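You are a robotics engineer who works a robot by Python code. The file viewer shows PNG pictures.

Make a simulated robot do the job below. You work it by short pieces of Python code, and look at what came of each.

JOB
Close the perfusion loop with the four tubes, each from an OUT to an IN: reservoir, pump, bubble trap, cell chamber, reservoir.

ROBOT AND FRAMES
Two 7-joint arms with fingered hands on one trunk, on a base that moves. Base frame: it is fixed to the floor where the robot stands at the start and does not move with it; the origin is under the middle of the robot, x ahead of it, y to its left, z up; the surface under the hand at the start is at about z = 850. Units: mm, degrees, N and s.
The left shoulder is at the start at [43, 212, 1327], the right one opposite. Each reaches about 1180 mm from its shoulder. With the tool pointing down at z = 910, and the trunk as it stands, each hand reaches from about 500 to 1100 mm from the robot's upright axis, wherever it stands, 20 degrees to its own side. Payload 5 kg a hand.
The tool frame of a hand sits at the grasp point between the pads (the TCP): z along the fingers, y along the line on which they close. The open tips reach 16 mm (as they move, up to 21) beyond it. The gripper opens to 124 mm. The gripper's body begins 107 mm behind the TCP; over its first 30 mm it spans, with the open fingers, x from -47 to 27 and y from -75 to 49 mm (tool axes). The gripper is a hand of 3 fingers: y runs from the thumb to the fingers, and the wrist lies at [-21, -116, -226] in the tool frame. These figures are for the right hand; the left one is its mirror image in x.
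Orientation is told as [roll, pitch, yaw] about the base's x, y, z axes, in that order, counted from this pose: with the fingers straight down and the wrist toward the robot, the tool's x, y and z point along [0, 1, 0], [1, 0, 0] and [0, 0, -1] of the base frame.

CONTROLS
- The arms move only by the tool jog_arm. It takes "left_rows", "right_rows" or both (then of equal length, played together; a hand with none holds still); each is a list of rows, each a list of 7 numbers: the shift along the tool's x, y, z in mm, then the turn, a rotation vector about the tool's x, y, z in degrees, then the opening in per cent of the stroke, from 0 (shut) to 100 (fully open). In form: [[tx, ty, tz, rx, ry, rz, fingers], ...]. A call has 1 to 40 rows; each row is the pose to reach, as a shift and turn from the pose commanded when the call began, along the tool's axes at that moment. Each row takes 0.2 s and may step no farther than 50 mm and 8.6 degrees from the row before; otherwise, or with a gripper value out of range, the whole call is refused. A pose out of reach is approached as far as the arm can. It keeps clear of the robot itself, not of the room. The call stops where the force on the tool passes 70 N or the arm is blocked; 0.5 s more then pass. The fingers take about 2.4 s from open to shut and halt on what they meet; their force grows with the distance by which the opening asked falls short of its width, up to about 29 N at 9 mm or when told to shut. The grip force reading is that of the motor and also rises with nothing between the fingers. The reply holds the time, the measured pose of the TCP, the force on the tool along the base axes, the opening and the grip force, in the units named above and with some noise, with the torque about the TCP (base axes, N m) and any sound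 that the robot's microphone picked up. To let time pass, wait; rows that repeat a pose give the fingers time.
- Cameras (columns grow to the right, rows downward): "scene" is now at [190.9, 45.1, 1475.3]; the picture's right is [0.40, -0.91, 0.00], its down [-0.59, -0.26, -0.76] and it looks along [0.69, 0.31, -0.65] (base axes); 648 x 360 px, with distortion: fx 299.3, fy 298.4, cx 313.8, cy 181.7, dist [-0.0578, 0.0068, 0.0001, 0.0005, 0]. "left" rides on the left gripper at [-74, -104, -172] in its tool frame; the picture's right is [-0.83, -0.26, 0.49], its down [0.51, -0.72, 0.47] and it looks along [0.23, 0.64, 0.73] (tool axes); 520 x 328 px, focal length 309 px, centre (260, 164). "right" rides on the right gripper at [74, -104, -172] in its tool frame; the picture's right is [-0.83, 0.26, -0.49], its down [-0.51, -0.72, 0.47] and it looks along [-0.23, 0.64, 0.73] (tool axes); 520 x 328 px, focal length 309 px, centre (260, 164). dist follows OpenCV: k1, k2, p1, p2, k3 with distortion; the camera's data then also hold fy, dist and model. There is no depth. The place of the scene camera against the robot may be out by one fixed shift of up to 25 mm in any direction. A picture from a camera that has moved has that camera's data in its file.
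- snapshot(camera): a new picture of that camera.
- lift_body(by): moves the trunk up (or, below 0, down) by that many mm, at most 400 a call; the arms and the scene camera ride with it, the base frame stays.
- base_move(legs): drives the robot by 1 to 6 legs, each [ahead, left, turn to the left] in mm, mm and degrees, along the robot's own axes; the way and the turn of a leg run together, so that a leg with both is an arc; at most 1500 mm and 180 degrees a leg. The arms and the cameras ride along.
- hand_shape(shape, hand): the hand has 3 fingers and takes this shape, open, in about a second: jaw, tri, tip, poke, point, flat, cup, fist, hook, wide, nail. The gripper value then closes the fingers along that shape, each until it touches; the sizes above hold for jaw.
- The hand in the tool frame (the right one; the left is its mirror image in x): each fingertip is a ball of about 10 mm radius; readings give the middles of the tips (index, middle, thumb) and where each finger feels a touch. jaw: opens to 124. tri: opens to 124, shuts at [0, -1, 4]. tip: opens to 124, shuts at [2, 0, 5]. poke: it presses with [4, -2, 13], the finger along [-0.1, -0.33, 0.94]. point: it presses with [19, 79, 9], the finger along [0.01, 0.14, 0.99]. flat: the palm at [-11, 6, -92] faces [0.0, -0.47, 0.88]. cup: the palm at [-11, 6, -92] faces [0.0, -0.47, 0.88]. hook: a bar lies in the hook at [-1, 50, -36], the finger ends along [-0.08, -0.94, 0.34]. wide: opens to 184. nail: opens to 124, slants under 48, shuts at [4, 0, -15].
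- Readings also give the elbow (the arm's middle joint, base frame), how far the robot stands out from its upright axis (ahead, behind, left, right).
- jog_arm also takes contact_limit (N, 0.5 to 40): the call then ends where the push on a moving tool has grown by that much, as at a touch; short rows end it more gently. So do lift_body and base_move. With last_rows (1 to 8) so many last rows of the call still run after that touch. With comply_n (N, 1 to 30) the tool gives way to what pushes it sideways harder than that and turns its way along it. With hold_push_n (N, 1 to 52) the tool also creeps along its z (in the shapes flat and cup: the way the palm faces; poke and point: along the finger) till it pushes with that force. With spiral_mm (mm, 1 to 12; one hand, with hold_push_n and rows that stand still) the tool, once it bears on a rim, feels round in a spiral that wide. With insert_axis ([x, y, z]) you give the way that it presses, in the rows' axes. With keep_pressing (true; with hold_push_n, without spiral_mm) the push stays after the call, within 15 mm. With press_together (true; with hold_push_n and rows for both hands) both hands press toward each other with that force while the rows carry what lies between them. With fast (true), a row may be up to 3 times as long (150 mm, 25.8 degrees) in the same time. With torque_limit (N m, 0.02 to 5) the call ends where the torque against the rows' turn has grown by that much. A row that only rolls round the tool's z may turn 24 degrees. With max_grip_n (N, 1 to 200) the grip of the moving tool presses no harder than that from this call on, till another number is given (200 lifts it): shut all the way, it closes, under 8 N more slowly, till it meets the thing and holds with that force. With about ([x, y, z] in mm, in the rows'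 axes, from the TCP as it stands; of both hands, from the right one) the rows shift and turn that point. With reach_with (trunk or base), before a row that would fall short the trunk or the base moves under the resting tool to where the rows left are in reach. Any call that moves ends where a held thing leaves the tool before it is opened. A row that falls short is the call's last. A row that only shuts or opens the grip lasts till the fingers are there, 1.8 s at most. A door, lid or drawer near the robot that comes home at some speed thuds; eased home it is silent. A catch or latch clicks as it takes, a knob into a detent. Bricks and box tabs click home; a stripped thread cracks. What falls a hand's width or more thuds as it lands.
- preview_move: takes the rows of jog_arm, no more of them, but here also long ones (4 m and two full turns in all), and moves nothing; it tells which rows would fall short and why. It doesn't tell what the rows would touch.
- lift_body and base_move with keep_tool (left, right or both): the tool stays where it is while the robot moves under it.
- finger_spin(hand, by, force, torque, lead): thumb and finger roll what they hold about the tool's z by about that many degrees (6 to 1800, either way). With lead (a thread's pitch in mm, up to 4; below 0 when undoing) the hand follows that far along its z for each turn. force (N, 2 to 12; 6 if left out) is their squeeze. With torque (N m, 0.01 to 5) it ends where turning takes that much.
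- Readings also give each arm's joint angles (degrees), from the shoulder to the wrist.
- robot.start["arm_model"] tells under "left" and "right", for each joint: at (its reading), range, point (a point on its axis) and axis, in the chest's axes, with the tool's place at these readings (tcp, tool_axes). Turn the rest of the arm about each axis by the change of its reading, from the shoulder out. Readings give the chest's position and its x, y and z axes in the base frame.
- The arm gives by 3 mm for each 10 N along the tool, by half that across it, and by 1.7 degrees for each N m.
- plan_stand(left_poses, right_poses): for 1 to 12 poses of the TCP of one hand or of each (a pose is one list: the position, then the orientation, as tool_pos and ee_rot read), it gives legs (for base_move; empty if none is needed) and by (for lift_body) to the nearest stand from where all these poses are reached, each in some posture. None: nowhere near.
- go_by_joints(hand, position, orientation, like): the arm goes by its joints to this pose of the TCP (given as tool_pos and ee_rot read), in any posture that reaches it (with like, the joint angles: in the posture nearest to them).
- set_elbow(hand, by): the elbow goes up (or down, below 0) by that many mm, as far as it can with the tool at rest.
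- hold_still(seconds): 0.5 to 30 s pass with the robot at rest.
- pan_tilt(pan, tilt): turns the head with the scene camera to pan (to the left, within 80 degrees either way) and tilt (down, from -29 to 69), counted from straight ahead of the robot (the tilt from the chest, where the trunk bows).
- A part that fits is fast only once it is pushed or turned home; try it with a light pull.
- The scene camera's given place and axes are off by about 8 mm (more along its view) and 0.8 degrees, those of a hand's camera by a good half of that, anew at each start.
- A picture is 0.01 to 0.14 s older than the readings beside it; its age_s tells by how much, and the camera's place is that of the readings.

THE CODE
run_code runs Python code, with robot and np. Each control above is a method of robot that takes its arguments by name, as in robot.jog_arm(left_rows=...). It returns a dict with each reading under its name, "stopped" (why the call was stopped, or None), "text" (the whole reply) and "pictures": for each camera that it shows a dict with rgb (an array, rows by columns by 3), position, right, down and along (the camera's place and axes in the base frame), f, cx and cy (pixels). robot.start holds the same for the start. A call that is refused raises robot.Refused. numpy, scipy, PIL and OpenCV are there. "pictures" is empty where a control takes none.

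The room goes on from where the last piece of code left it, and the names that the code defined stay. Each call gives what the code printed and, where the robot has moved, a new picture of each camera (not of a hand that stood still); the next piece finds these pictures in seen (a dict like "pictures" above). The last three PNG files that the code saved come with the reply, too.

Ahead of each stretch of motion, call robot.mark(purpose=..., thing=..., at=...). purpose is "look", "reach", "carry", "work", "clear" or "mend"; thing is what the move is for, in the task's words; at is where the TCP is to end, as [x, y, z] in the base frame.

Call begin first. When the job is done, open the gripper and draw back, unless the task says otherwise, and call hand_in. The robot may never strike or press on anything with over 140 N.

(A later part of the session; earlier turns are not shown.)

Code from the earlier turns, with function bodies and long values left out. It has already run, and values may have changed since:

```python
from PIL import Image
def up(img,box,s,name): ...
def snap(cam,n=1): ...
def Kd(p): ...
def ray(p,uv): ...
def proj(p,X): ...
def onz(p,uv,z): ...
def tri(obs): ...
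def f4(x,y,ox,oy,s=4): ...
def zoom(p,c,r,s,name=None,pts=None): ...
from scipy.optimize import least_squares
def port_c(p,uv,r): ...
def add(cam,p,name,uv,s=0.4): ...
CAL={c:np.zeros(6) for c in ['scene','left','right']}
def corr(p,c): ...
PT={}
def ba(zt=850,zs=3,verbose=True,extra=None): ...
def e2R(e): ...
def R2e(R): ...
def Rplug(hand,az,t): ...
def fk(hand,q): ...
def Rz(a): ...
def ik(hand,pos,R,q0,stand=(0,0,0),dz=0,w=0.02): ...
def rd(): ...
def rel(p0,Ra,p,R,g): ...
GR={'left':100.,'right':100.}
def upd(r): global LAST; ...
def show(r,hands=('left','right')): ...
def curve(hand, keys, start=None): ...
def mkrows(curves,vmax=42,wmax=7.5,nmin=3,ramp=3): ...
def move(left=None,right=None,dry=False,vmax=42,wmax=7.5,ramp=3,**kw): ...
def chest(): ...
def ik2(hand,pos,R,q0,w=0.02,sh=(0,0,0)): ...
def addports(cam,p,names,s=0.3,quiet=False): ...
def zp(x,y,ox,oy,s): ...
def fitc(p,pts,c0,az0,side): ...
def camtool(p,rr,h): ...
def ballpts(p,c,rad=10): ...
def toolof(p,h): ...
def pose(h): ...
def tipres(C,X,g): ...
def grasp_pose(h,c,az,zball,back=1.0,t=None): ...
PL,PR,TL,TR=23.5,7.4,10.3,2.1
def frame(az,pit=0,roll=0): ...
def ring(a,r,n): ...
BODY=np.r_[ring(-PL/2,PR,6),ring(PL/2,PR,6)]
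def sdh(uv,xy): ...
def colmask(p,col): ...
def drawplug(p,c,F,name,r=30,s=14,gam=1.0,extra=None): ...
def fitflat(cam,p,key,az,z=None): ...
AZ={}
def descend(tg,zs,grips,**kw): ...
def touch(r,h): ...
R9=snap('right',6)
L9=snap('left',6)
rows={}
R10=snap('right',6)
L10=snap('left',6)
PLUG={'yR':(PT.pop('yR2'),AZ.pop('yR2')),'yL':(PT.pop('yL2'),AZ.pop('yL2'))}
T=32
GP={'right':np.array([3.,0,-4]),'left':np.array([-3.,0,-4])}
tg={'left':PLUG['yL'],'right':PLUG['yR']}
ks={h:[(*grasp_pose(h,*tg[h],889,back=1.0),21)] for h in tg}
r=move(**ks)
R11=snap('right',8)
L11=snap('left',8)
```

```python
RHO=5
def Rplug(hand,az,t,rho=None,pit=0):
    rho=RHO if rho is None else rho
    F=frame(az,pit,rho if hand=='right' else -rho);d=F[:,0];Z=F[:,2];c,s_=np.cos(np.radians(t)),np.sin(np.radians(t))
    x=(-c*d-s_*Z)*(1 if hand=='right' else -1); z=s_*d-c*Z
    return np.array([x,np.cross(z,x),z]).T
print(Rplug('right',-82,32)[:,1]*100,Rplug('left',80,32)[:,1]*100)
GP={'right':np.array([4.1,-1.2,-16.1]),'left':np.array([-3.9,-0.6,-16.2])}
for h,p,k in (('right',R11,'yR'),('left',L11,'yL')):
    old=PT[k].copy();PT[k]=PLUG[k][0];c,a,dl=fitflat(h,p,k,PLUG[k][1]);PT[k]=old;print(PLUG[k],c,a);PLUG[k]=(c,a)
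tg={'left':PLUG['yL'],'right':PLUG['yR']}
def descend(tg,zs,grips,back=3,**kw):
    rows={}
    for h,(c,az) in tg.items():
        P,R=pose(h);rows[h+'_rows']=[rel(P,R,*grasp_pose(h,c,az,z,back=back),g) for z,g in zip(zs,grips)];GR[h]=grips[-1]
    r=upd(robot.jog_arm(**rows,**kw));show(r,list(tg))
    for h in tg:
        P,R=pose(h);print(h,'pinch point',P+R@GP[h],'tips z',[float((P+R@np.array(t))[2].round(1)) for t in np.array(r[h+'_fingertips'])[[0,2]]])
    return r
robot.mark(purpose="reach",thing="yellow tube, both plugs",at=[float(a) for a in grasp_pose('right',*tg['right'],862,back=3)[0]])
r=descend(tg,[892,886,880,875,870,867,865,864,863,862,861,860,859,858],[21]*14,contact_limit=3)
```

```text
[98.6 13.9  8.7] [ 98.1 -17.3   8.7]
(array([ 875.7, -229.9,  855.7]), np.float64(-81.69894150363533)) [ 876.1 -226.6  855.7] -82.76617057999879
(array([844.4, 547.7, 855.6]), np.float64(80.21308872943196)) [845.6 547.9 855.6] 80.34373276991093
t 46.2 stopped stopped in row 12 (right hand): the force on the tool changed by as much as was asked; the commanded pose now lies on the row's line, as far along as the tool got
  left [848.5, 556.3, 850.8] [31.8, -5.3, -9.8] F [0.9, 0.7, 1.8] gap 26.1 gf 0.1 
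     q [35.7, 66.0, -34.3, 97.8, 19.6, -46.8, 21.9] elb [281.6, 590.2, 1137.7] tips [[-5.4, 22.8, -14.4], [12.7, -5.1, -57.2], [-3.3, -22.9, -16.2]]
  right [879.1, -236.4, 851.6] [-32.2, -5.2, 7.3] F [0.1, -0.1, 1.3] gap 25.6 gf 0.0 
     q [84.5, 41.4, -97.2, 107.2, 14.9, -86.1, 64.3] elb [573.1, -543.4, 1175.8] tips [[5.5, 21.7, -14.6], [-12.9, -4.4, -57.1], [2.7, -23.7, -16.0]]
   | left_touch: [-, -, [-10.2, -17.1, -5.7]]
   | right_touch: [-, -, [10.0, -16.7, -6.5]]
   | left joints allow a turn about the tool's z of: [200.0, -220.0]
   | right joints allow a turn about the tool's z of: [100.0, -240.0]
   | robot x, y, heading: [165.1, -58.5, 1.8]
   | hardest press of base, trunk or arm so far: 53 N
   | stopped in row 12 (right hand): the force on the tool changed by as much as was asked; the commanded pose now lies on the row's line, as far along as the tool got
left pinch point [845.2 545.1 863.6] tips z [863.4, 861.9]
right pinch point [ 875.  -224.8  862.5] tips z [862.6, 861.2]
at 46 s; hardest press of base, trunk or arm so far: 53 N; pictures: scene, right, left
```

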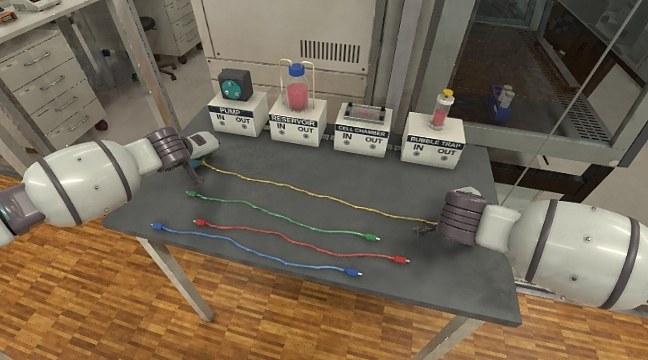

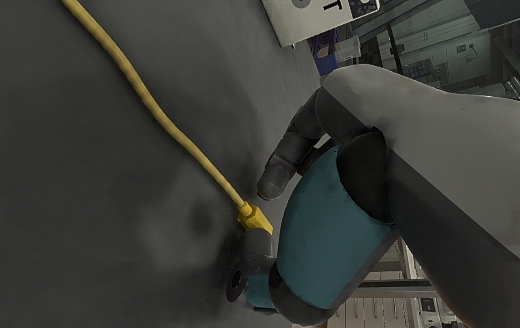

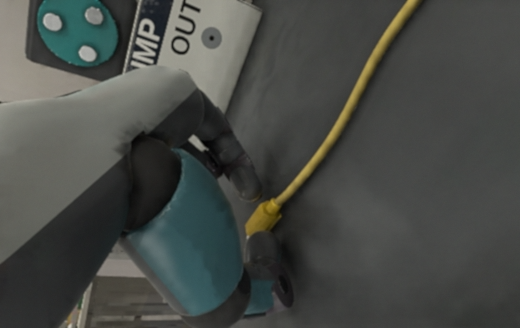

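```python
robot.mark(purpose="reach",thing="yellow tube, right plug",at=[879,-236,851])
r=upd(robot.jog_arm(right_rows=[[0,0,0,0,0,0,21]]*2+[[0,0,0,0,0,0,0]]*5,max_grip_n=5,hold_push_n=3));GR['right']=0;show(r,['right'])
P,R=pose('right');print(P+R@GP['right'])
R12=snap('right',6)
drawplug(corr(R12,CAL['right']),PLUG['yR'][0],frame(PLUG['yR'][1]),'a.png',r=40,s=11,gam=0.7)
```

```text
t 48.5 stopped None
  right [879.8, -237.3, 851.6] [-32.2, -5.4, 7.3] F [0.8, -0.2, 3.3] gap 7.6 gf 5.2 
     q [84.4, 41.4, -97.2, 107.0, 14.7, -86.0, 64.4] elb [573.8, -542.3, 1172.2] tips [[5.7, 11.6, -13.7], [-13.2, -5.0, -66.4], [2.3, -16.6, -17.0]]
   | left_mean force: [0.32, 0.55, 2.22]
   | left_touch: [-, -, [-11.2, -16.8, -5.7]]
   | right_mean force: [0.36, -0.13, 3.15]
   | right_touch: [[4.8, 4.9, -6.0], -, [0.9, -10.1, -8.1]]
   | right joints allow a turn about the tool's z of: [100.0, -240.0]
   | robot x, y, heading: [165.1, -58.5, 1.8]
   | hardest press of base, trunk or arm so far: 53 N
[ 874.6 -226.   862.2]
at 49 s; hardest press of base, trunk or arm so far: 53 N; pictures: scene, right, a.png
```

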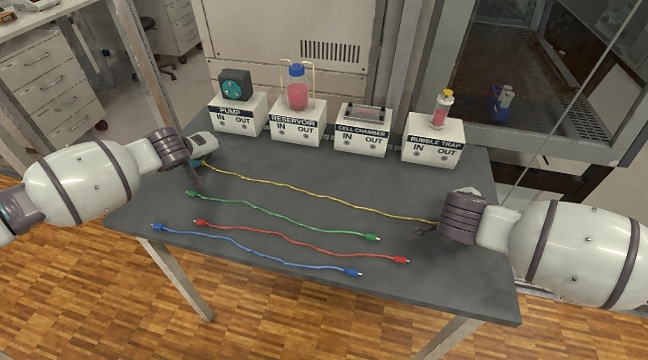

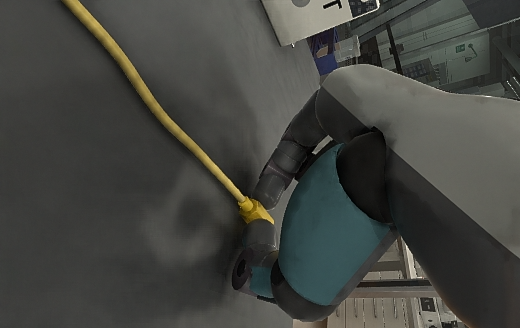

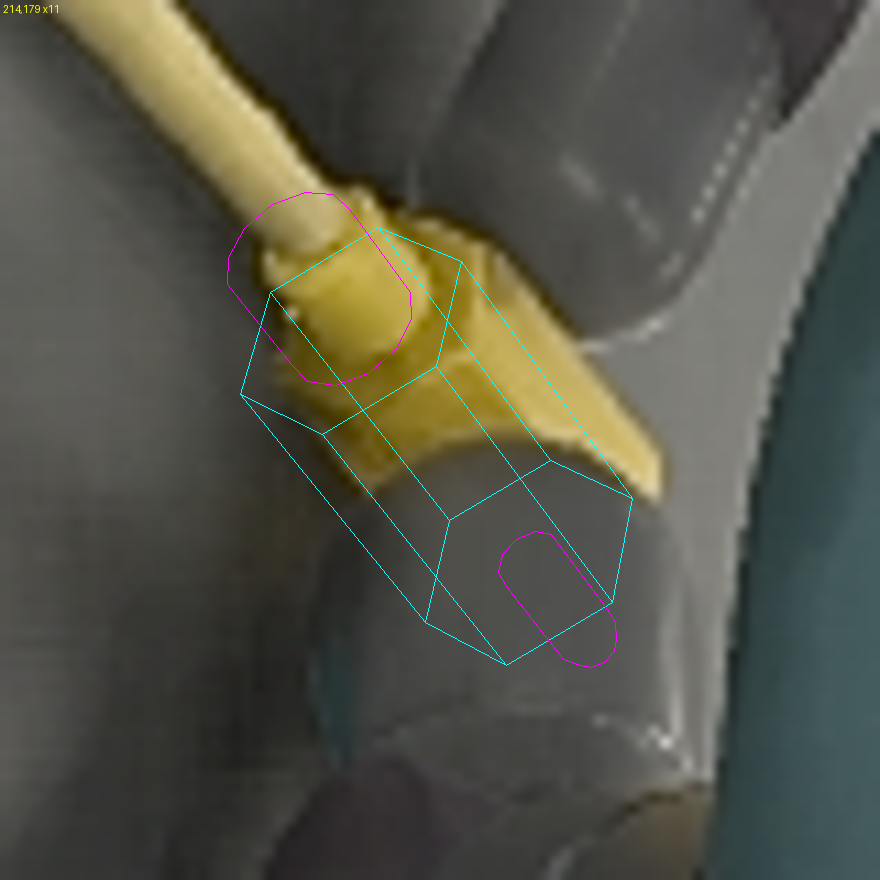

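```python
robot.mark(purpose="reach",thing="yellow tube, left plug",at=[848,556,851])
r=upd(robot.jog_arm(left_rows=[[0,0,0,0,0,0,0]]*5,max_grip_n=5,hold_push_n=3));GR['left']=0;show(r,['left'])
if r['left_finger_gap']>4.5:
    robot.mark(purpose="carry",thing="yellow tube",at=[880,-237,890])
    rows={}
    for h in tg:
        P,R=pose(h);rows[h+'_rows']=[rel(P,R,P+[0,0,dz],R,0) for dz in (6,14,22,30,38)]
    r=upd(robot.jog_arm(**rows));show(r)
R13=snap('right',6);L13=snap('left',6)
def handzoom(h,p,name,c=(258,212),r=36,s=12):
    q=dict(p);q['rgb']=(255*(p['rgb']/255.)**0.7).astype(np.uint8);return zoom(q,c,(r,r),s,name)
handzoom('right',R13,'a.png');handzoom('left',L13,'b.png')
```

```text
t 51.1 stopped None
  left [849.0, 556.6, 851.0] [31.7, -5.4, -9.7] F [1.3, 0.3, 3.7] gap 6.6 gf 5.1 
     q [35.7, 65.9, -34.2, 97.7, 19.5, -46.7, 22.0] elb [281.6, 590.2, 1137.7] tips [[-6.2, 11.9, -13.2], [13.0, -2.5, -69.5], [-3.3, -18.6, -15.7]]
   | left_mean force: [0.92, -0.28, 3.5]
   | left_touch: [[-4.7, 4.4, -5.9], -, [0.2, -9.5, -6.6]]
   | right_mean force: [0.63, -0.42, 3.51]
   | right_touch: [[4.5, 5.5, -6.0], -, [1.8, -10.1, -8.0]]
   | left joints allow a turn about the tool's z of: [200.0, -220.0]
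   | robot x, y, heading: [165.1, -58.5, 1.8]
   | hardest press of base, trunk or arm so far: 53 N
t 52.3 stopped stopped in row 4 (left hand): the held thing left the tool; the commanded pose is now the measured one
  left [849.3, 557.2, 869.8] [31.7, -5.2, -9.7] F [0.8, -0.5, 1.0] gap 0.1 gf 3.5 
     q [36.3, 66.9, -33.7, 99.0, 21.0, -47.9, 21.3] elb [280.0, 593.4, 1144.1] tips [[-5.9, 7.6, -14.5], [13.1, -4.2, -56.3], [-2.9, -10.2, -15.8]]
  right [879.6, -235.1, 868.7] [-32.1, -5.3, 7.3] F [-0.3, 0.2, -0.2] gap 4.8 gf 2.9 
     q [85.0, 42.0, -95.9, 108.5, 15.6, -87.2, 63.1] elb [569.6, -544.9, 1179.0] tips [[5.9, 11.1, -13.9], [-13.0, -4.0, -65.5], [2.7, -17.3, -16.1]]
   | right_touch: [[4.6, 4.5, -7.2], -, [1.0, -9.4, -5.1]]
   | left joints allow a turn about the tool's z of: [200.0, -230.0]
   | right joints allow a turn about the tool's z of: [40.0, -240.0]
   | robot x, y, heading: [165.1, -58.5, 1.8]
   | hardest press of base, trunk or arm so far: 53 N
   | stopped in row 4 (left hand): the held thing left the tool; the commanded pose is now the measured one
a.png origin 222 176 scale 12
b.png origin 222 176 scale 12
at 53 s; hardest press of base, trunk or arm so far: 53 N; pictures: scene, right, left, a.png, b.png
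```

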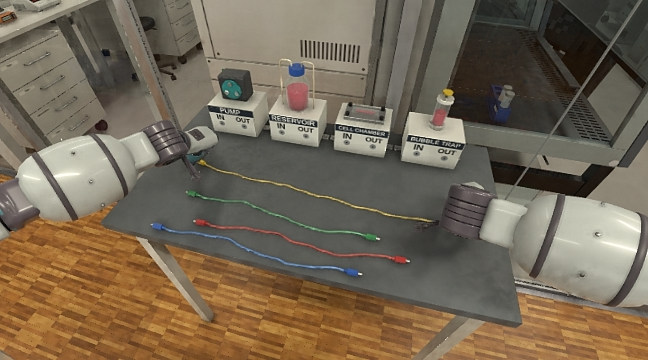

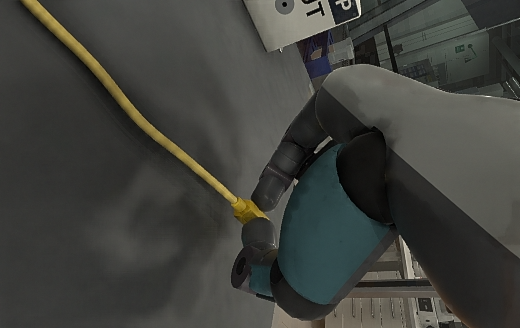

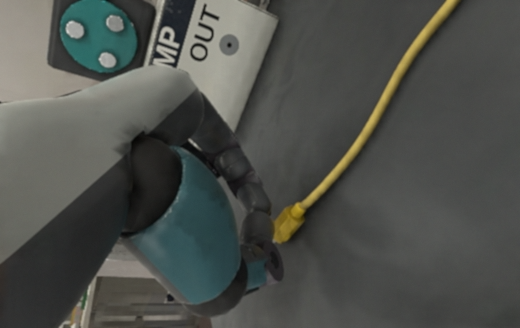

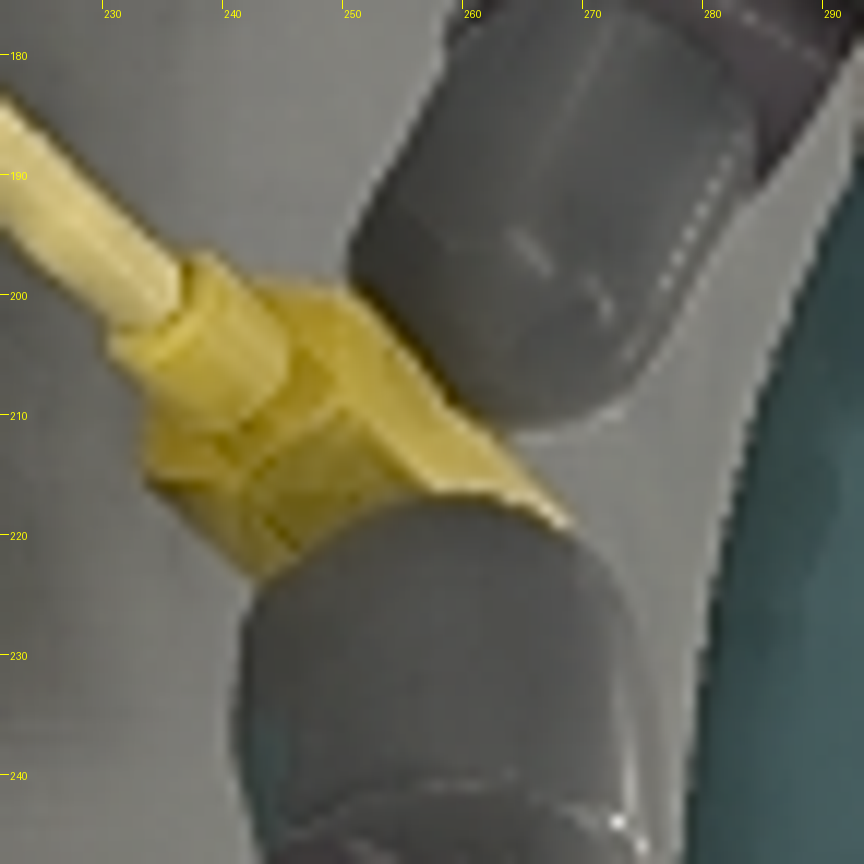

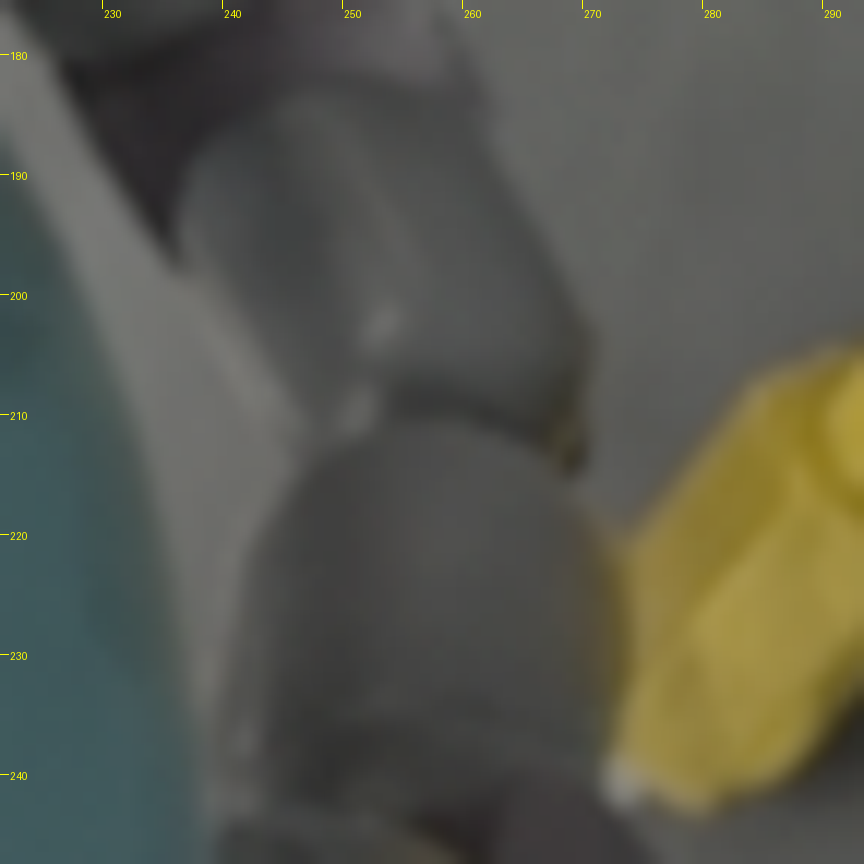

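```python
robot.mark(purpose="carry",thing="yellow tube, right plug",at=[880,-235,869])
r=upd(robot.jog_arm(right_rows=[[0,0,0,0,0,0,0]]*4,max_grip_n=14));show(r,['right'])
R14=snap('right',6);handzoom('right',R14,'a.png')
```

```text
t 53.6 stopped None
  right [879.1, -237.8, 868.3] [-32.1, -5.3, 7.3] F [0.3, -0.2, 0.6] gap 4.3 gf 6.6 
     q [85.0, 42.0, -95.9, 108.4, 15.6, -87.1, 63.1] elb [570.1, -547.3, 1179.9] tips [[5.9, 11.1, -13.9], [-12.9, -2.9, -70.4], [2.7, -17.3, -16.1]]
   | left_mean force: [-0.19, 0.01, -0.3]
   | right_mean force: [-0.22, -0.23, -0.14]
   | right_touch: [[4.0, 3.9, -5.5], -, [2.7, -9.3, -5.5]]
   | right joints allow a turn about the tool's z of: [40.0, -240.0]
   | robot x, y, heading: [165.1, -58.5, 1.8]
   | hardest press of base, trunk or arm so far: 53 N
a.png origin 222 176 scale 12
at 54 s; hardest press of base, trunk or arm so far: 53 N; pictures: scene, a.png
```

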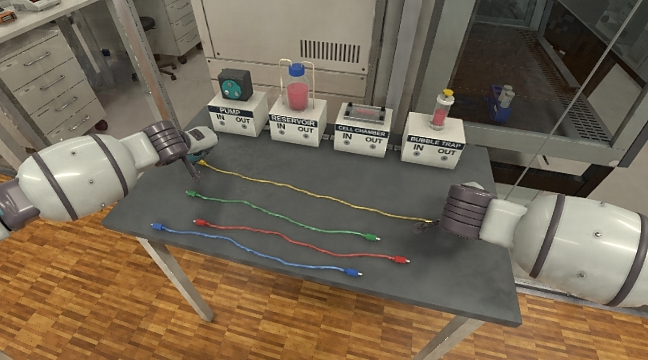

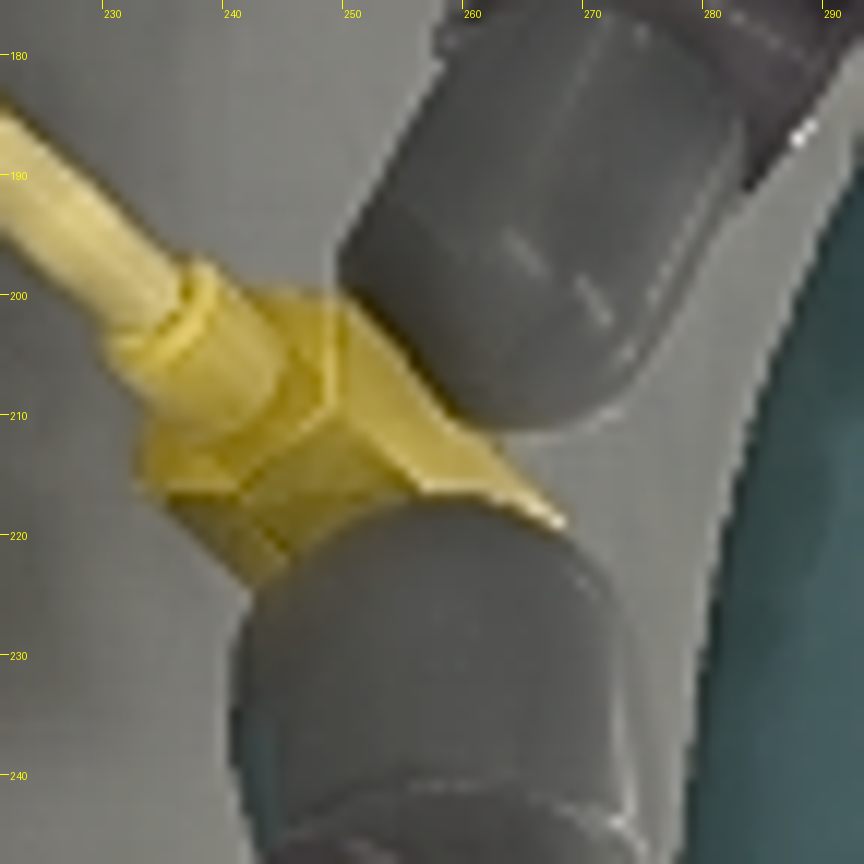

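```python
r=upd(robot.jog_arm(right_rows=[[0,0,0,0,0,0,0]]*5,max_grip_n=25));show(r,['right'])
R14=snap('right',6);handzoom('right',R14,'a.png');print(pose('right')[0])
```

```text
t 54.7 stopped None
  right [879.1, -237.8, 868.2] [-32.1, -5.3, 7.3] F [1.1, 0.7, -0.2] gap 3.9 gf 11.1 
     q [84.9, 42.0, -95.9, 108.4, 15.6, -87.1, 63.1] elb [570.1, -547.3, 1179.9] tips [[5.9, 11.1, -13.9], [-12.6, -3.3, -71.1], [3.0, -16.6, -15.0]]
   | left_mean force: [0.03, -0.27, -0.25]
   | right_mean force: [0.21, -0.17, -0.22]
   | right_touch: [[2.3, 3.9, -5.5], -, [1.9, -9.6, -4.9]]
   | right joints allow a turn about the tool's z of: [40.0, -240.0]
   | robot x, y, heading: [165.1, -58.5, 1.8]
   | hardest press of base, trunk or arm so far: 53 N
a.png origin 222 176 scale 12
[ 880.3 -237.5  868.1]
at 55 s; hardest press of base, trunk or arm so far: 53 N; pictures: scene, a.png
```

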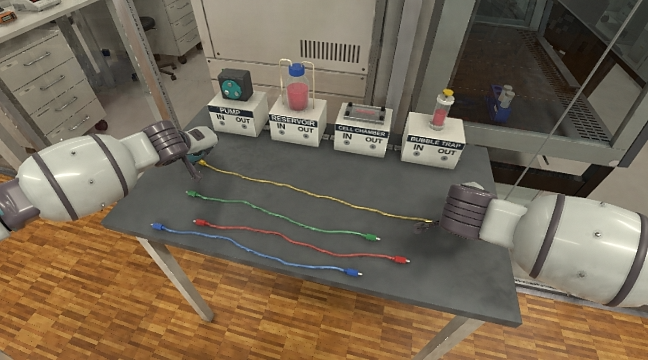

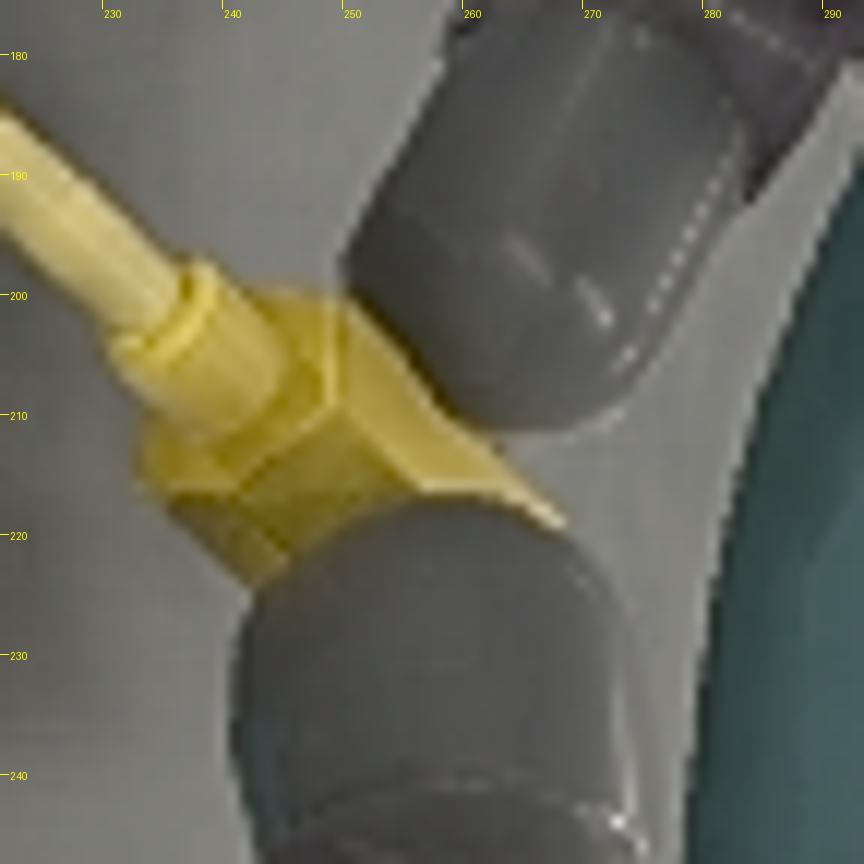

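```python
def linedist(p,A,B,uv):
    a,b=proj(p,np.array([A,B]));t=(b-a)/np.linalg.norm(b-a);return t[0]*(uv[1]-a[1])-t[1]*(uv[0]-a[0])
def toolcam(h,p):
    # the picture's camera expressed in the tool frame
    P,R=toolof(p,h);q=corr(p,CAL[h]);q['position']=R.T@(q['position']-P)
    for k in ('right','down','along'): q[k]=R.T@q[k]
    return q
def Fnom(h): return Rplug(h,0,T,rho=0).T   # plug frame (axis, left, up) in tool axes
q=toolcam('right',R14)
ims=[]
for roll in (0,15,30,45):
    ims.append(drawplug(q,np.array([2.1,-2.8,-5.2])+Fnom('right')[:,0]*0,Fnom('right')@frame(0,0,roll),None,r=28,s=10,gam=0.7))
W=Image.new('RGB',(1120,1120));[W.paste(im,(560*(i%2),560*(i//2))) for i,im in enumerate(ims)];W.save('a.png')
L14=snap('left',6);print(pose('left'))
zoom(L14,(284,222),(36,36),12,'b.png')
```

```text
(array([850. , 556.4, 868.2]), array([[ 0.1,  1. ,  0.2],
       [ 0.8, -0.2,  0.5],
       [ 0.5,  0.1, -0.8]]))
b.png origin 248 186 scale 12
at 55 s; hardest press of base, trunk or arm so far: 53 N; pictures: a.png, b.png
```

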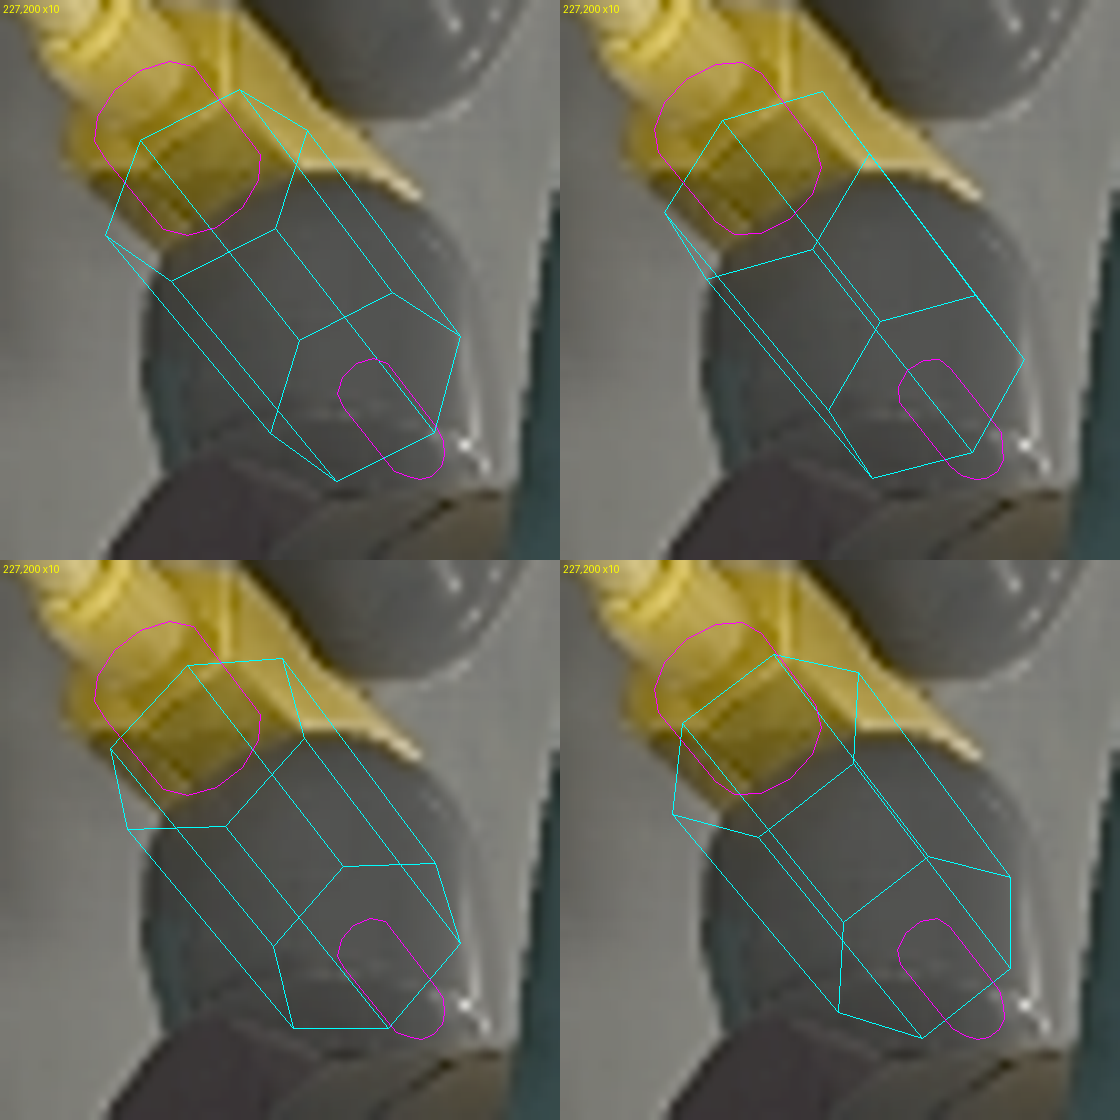

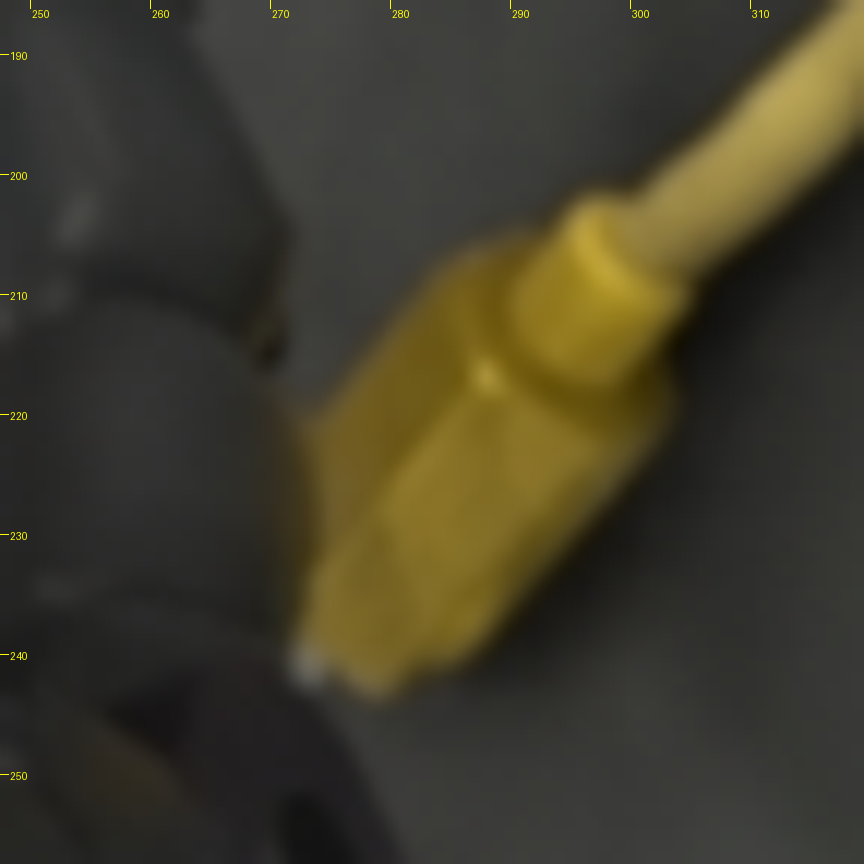

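```python
def fithand(h,p,verts,edges,org,touches=None,x0=None,tipuv=None,extra=None):
    q=toolcam(h,p);F0=Fnom(h)
    def PF(x): return x[:3],F0@frame(*x[3:6])
    def res(x):
        c,F=PF(x);B=c+BODY@F.T;r=[]
        for i,uv in verts: r+=list((proj(q,B[i])[0]-zp(*uv,*org))/0.5)
        for i,uv in edges: r.append(linedist(q,B[i],B[i+6],zp(*uv,*org))/0.4)
        if tipuv is not None: r+=list((proj(q,c+F[:,0]*(PL/2+TL-TR))[0]-zp(*tipuv,*org))/0.5)
        if touches is not None:
            m=F.T@(np.mean(touches,0)-c);r+=[m[1]/1.0,m[2]/2.0]
        if extra: r+=extra(c,F)
        return np.array(r)
    s=least_squares(res,x0 if x0 is not None else [5,-3,-8,0,0,30],loss='soft_l1');c,F=PF(s.x)
    J=s.jac;sd=np.sqrt(np.diag(np.linalg.inv(J.T@J)))
    print('centre',c,'yaw,pitch,roll',s.x[3:],'sd',sd,'res',np.round(s.fun,1),'tip',c+F[:,0]*(PL/2+TL));return c,F,s.x
q=toolcam('right',R14);c=np.array([7,-3,-8.]);F=Fnom('right')@frame(0,0,30);print((proj(q,c+BODY[:6]@F.T)-[222,176]+.5)*12)
```

```text
[[347.2 345.6]
 [372.3 440.7]
 [275.  547.7]
 [155.6 553.1]
 [137.2 455.2]
 [231.4 354.5]]
at 55 s; hardest press of base, trunk or arm so far: 53 N; pictures: none, as the robot has not moved
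```

```python
tch=[[2.3,3.9,-5.5],[1.9,-9.6,-4.9]]
c,F,x=fithand('right',R14,[(0,(330,295)),(1,(333,405)),(2,(238,490)),(3,(138,484))],[(0,(450,412)),(0,(565,520)),(1,(425,486)),(2,(290,550)),(3,(250,588))],(222,176,12),tch,x0=[7,-3,-8,0,0,30])
drawplug(toolcam('right',R14),c,F,'a.png',r=30,s=14,gam=0.7,extra=np.array(tch))
INH={'right':(c,F)}
old=PT['yL'].copy();PT['yL']=PLUG['yL'][0];c,a,dl=fitflat('left',L14,'yL',80);PT['yL']=old;print(c,a,dl)
drawplug(corr(L14,CAL['left']),c,frame(a),'b.png')
```

```text
centre [ 7.4  2.1 -6.2] yaw,pitch,roll [ 3.   6.5 42. ] sd [1.  2.  3.  3.4 3.6 1.8] res [ 0.9 -0.4  0.2 -1.3 -1.   1.2 -0.3  0.5  0.7 -0.4  0.  -0.1 -0.3 -2.9  2.3] tip [-12.5   3.3   3.3]
[843.8 544.7 855.6] 83.85496600580571 -0.11933281289089794
at 55 s; hardest press of base, trunk or arm so far: 53 N; pictures: a.png, b.png
```

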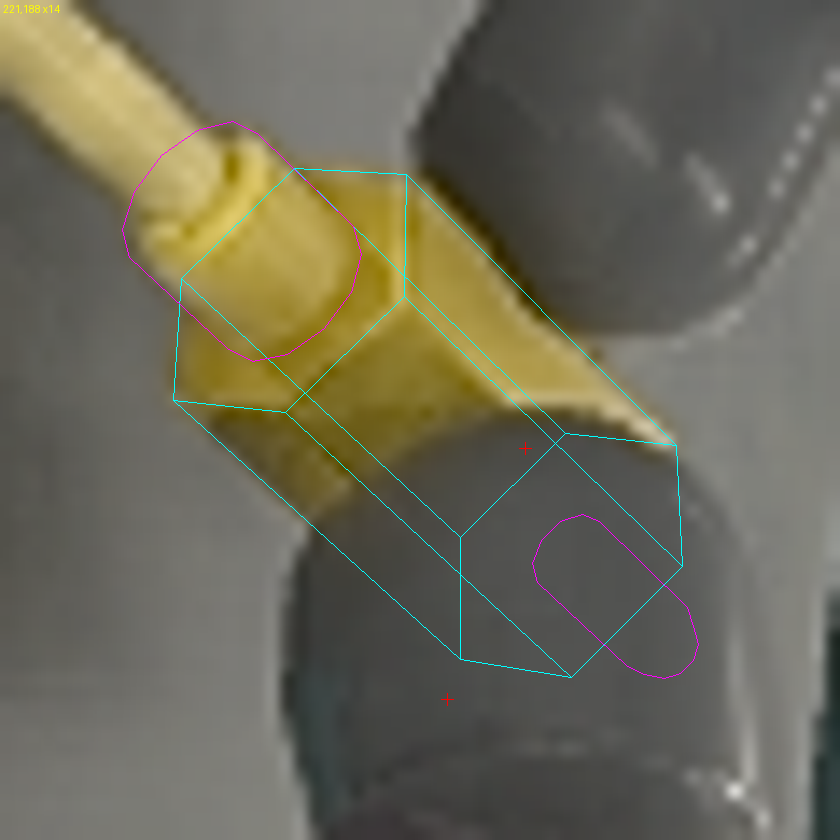

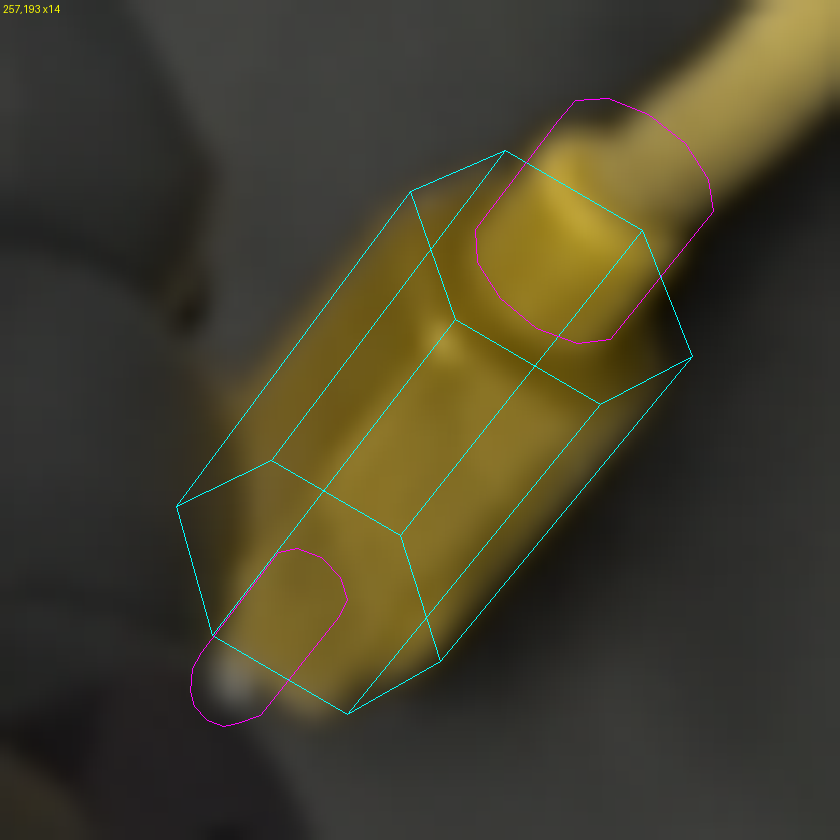

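```python
robot.mark(purpose="mend",thing="yellow tube, left plug",at=[848,549,870])
P,R=pose('left');k=grasp_pose('left',np.array([844,545.5,0]),82,882,back=7)
r=upd(robot.jog_arm(left_rows=[rel(P,R,P+(k[0]-P)*f,k[1],g) for f,g in ((.3,12),(.7,21),(1,21),(1,21))],max_grip_n=200));GR['left']=21;show(r)
L15=snap('left',8)
def fitplug(h,p,k,c0=None,az=None):
    old=PT[k].copy();PT[k]=PLUG[k][0] if c0 is None else c0
    c,a,dl=fitflat(h,p,k,PLUG[k][1] if az is None else az);PT[k]=old;print(k,c,round(a,1),round(dl,2));PLUG[k]=(c,a)
    drawplug(corr(p,CAL[h]),c,frame(a),h+'_o.png',r=34,s=12,gam=0.8)
fitplug('left',L15,'yL',np.array([844,545,855.7]),82)
```

```text
t 55.8 stopped None
  left [844.4, 549.6, 871.2] [32.2, -5.0, -8.3] F [0.4, 0.1, -0.1] gap 25.7 gf 0.0 
     q [36.0, 66.4, -33.4, 100.2, 19.5, -50.6, 22.8] elb [277.6, 591.6, 1140.6] tips [[-4.2, 23.7, -13.7], [12.3, -4.9, -56.8], [-3.4, -24.4, -15.6]]
  right [879.1, -237.8, 868.1] [-32.1, -5.3, 7.3] F [0.4, 0.1, 0.3] gap 3.9 gf 11.6 
     q [84.9, 42.0, -95.9, 108.4, 15.6, -87.1, 63.1] elb [570.1, -547.3, 1179.9] tips [[5.9, 11.1, -13.9], [-12.6, -3.3, -71.1], [3.0, -16.6, -15.0]]
   | right_touch: [[3.4, 4.5, -6.3], -, [2.1, -8.9, -5.0]]
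   | left joints allow a turn about the tool's z of: [200.0, -220.0]
   | robot x, y, heading: [165.1, -58.5, 1.8]
   | hardest press of base, trunk or arm so far: 53 N
yL [843.9 544.3 855.7] 82.2 -0.28
at 56 s; hardest press of base, trunk or arm so far: 53 N; pictures: scene, left, left_o.png
```

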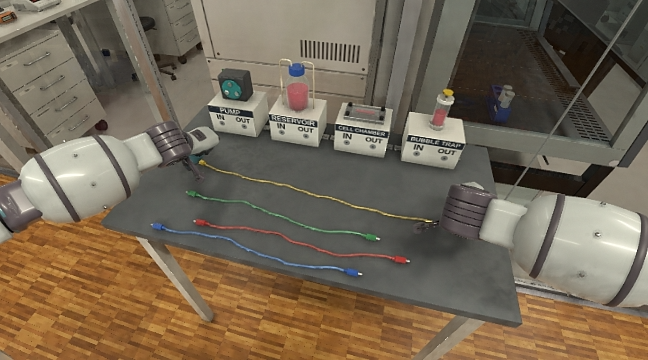

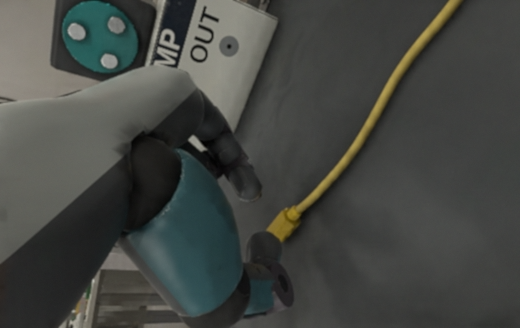

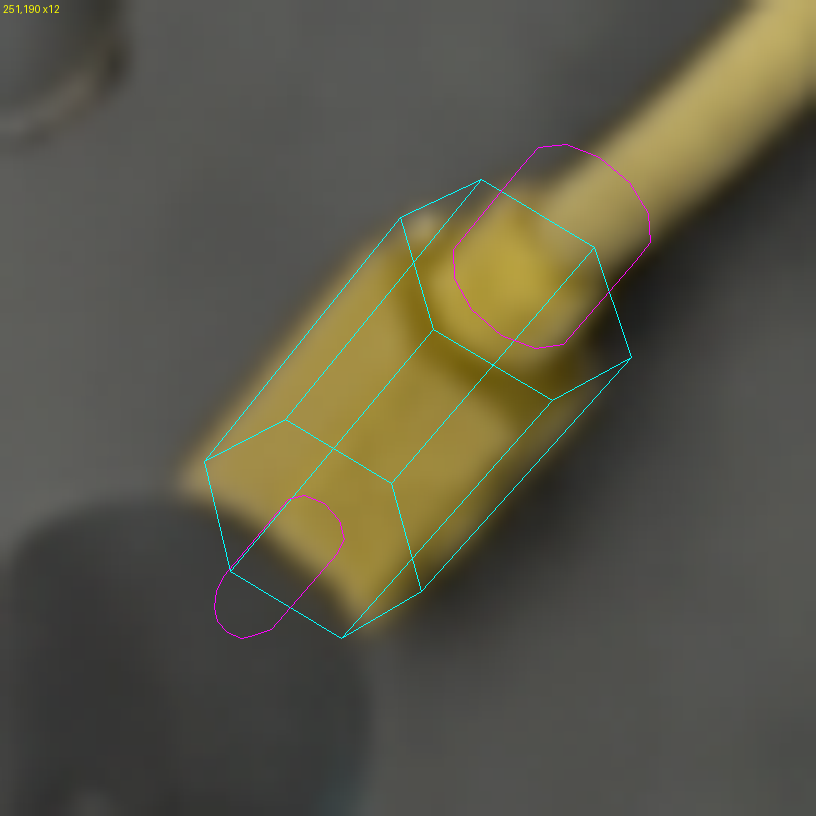

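```python
PLUG['yL']=(np.array([844.4,547.3,855.7]),82.)
robot.mark(purpose="reach",thing="yellow tube, left plug",at=[847,552,851])
r=descend({'left':PLUG['yL']},[877,872,868,865.5,864,863,862,861,860],[21]*9,back=6.5,contact_limit=3)
r=upd(robot.jog_arm(left_rows=[[0,0,0,0,0,0,0]]*4,max_grip_n=5,hold_push_n=3));GR['left']=0;show(r,['left'])
L16=snap('left',4)
r=upd(robot.jog_arm(left_rows=[[0,0,0,0,0,0,0]]*4,max_grip_n=14,hold_push_n=3));show(r,['left'])
L17=snap('left',4);handzoom('left',L16,'a.png');handzoom('left',L17,'b.png')
```

```text
t 58.2 stopped stopped in row 9 (left hand): the force on the tool changed by as much as was asked; the commanded pose now lies on the row's line, as far along as the tool got
  left [847.5, 550.5, 851.7] [31.7, -5.2, -7.8] F [0.4, 0.0, 0.1] gap 26.3 gf 0.1 
     q [35.4, 64.9, -33.4, 98.5, 18.0, -49.6, 23.5] elb [283.6, 587.3, 1127.6] tips [[-4.2, 23.7, -13.7], [12.3, -4.9, -56.8], [-3.4, -23.9, -17.3]]
   | left_touch: [-, -, [-10.6, -17.1, -5.3]]
   | right_touch: [[3.6, 3.7, -6.0], -, [1.5, -9.1, -4.7]]
   | left joints allow a turn about the tool's z of: [200.0, -220.0]
   | robot x, y, heading: [165.1, -58.5, 1.8]
   | hardest press of base, trunk or arm so far: 53 N
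   | stopped in row 9 (left hand): the force on the tool changed by as much as was asked; the commanded pose now lies on the row's line, as far along as the tool got
left pinch point [845.4 540.4 863.6] tips z [863.5, 862.7]
t 60.9 stopped None
  left [847.9, 550.5, 851.6] [31.7, -5.3, -7.7] F [-1.7, 1.2, 4.7] gap 7.1 gf 5.3 
     q [35.4, 64.8, -33.4, 98.3, 18.0, -49.5, 23.4] elb [281.4, 585.1, 1124.4] tips [[-5.7, 12.0, -13.9], [12.0, -3.7, -67.7], [-3.2, -18.6, -16.3]]
   | left_mean force: [0.07, 0.67, 4.12]
   | left_touch: [[-2.7, 5.0, -6.6], -, [0.1, -9.9, -7.6]]
   | right_mean force: [0.09, -0.32, -0.23]
   | right_touch: [[3.6, 4.5, -4.8], -, [4.6, -9.4, -5.5]]
   | left joints allow a turn about the tool's z of: [200.0, -220.0]
   | robot x, y, heading: [165.1, -58.5, 1.8]
   | hardest press of base, trunk or arm so far: 53 N
t 61.8 stopped None
  left [847.4, 551.2, 853.5] [31.7, -5.3, -7.7] F [0.1, 1.4, 4.3] gap 6.3 gf 13.6 
     q [35.4, 64.8, -33.4, 98.4, 18.0, -49.5, 23.5] elb [282.1, 587.5, 1125.2] tips [[-6.5, 11.3, -13.8], [11.5, -3.8, -69.5], [-3.3, -16.6, -16.3]]
   | left_mean force: [-0.25, -0.2, 4.2]
   | left_touch: [[-4.1, 5.3, -5.3], -, [-0.1, -9.5, -7.9]]
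   | right_mean force: [-0.07, 0.25, 0.07]
   | right_touch: [[3.3, 4.1, -4.5], -, [3.2, -9.9, -4.4]]
   | left joints allow a turn about the tool's z of: [200.0, -220.0]
   | robot x, y, heading: [165.1, -58.5, 1.8]
   | hardest press of base, trunk or arm so far: 53 N
a.png origin 222 176 scale 12
b.png origin 222 176 scale 12
at 62 s; hardest press of base, trunk or arm so far: 53 N; pictures: scene, left, a.png, b.png
```

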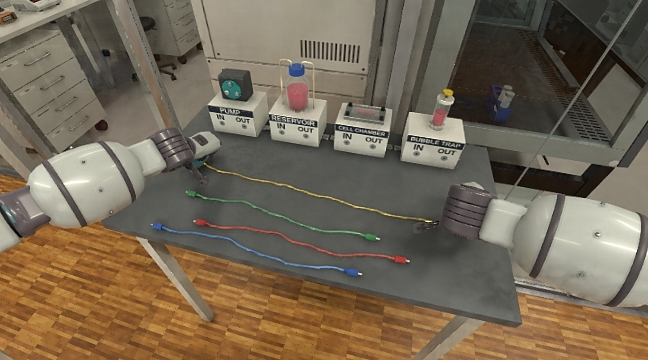

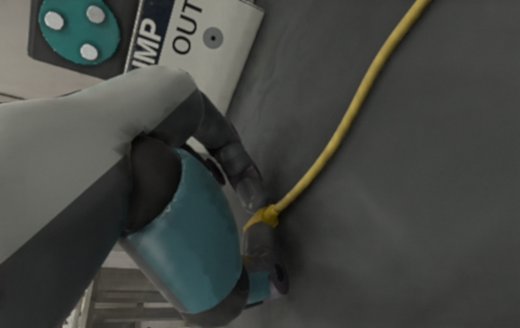

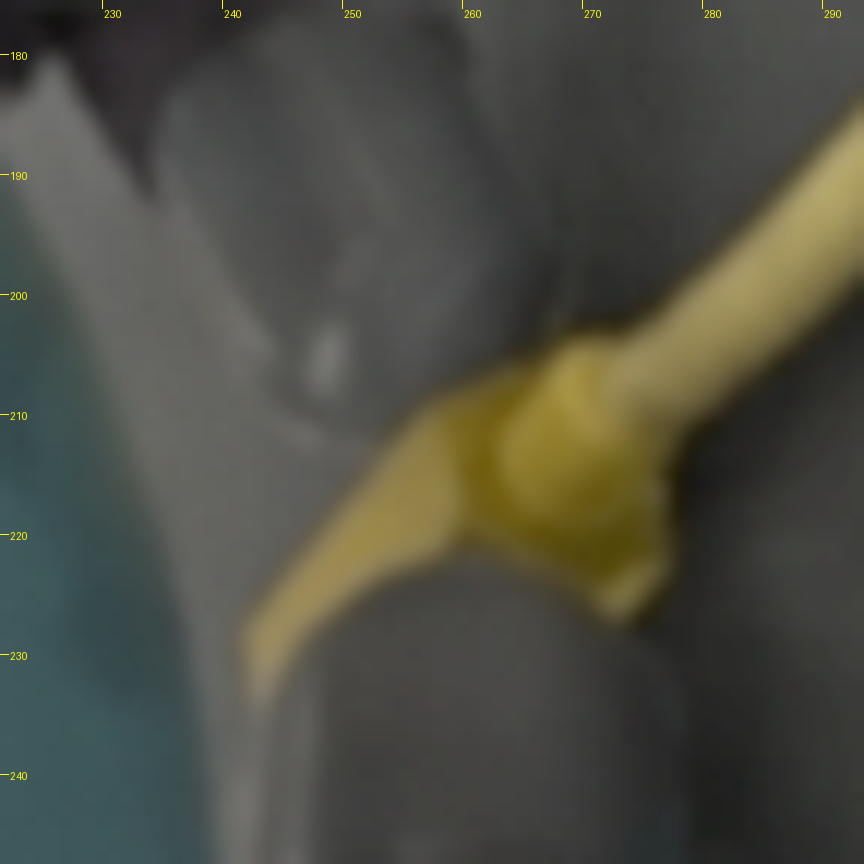

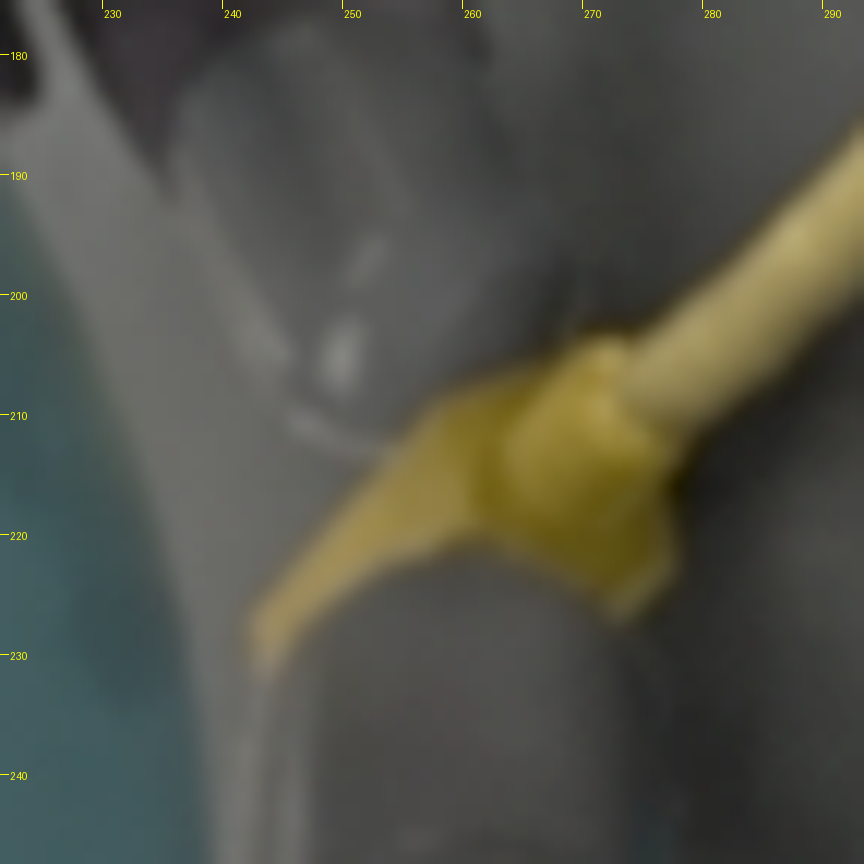

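```python
robot.mark(purpose="carry",thing="yellow tube, left plug",at=[847,551,871])
P,R=pose('left')
r=upd(robot.jog_arm(left_rows=[rel(P,R,P+[0,0,dz],R,0) for dz in (2,4,7,11,16,20,20)]));show(r,['left'])
L18=snap('left',6);handzoom('left',L18,'a.png')
```

```text
t 63.4 stopped None
  left [848.2, 552.1, 870.6] [31.7, -5.3, -7.8] F [0.0, -0.5, 0.8] gap 5.6 gf 6.7 
     q [36.1, 65.9, -32.9, 99.8, 19.6, -50.8, 22.7] elb [282.5, 589.2, 1136.1] tips [[-5.7, 11.2, -14.7], [12.4, -3.0, -71.1], [-4.8, -16.6, -16.4]]
   | left_touch: [[-3.0, 3.8, -7.4], -, [0.5, -10.3, -5.9]]
   | right_touch: [[3.6, 3.4, -5.8], -, [4.2, -10.0, -4.5]]
   | left joints allow a turn about the tool's z of: [200.0, -220.0]
   | robot x, y, heading: [165.1, -58.5, 1.8]
   | hardest press of base, trunk or arm so far: 53 N
a.png origin 222 176 scale 12
at 63 s; hardest press of base, trunk or arm so far: 53 N; pictures: scene, left, a.png
```

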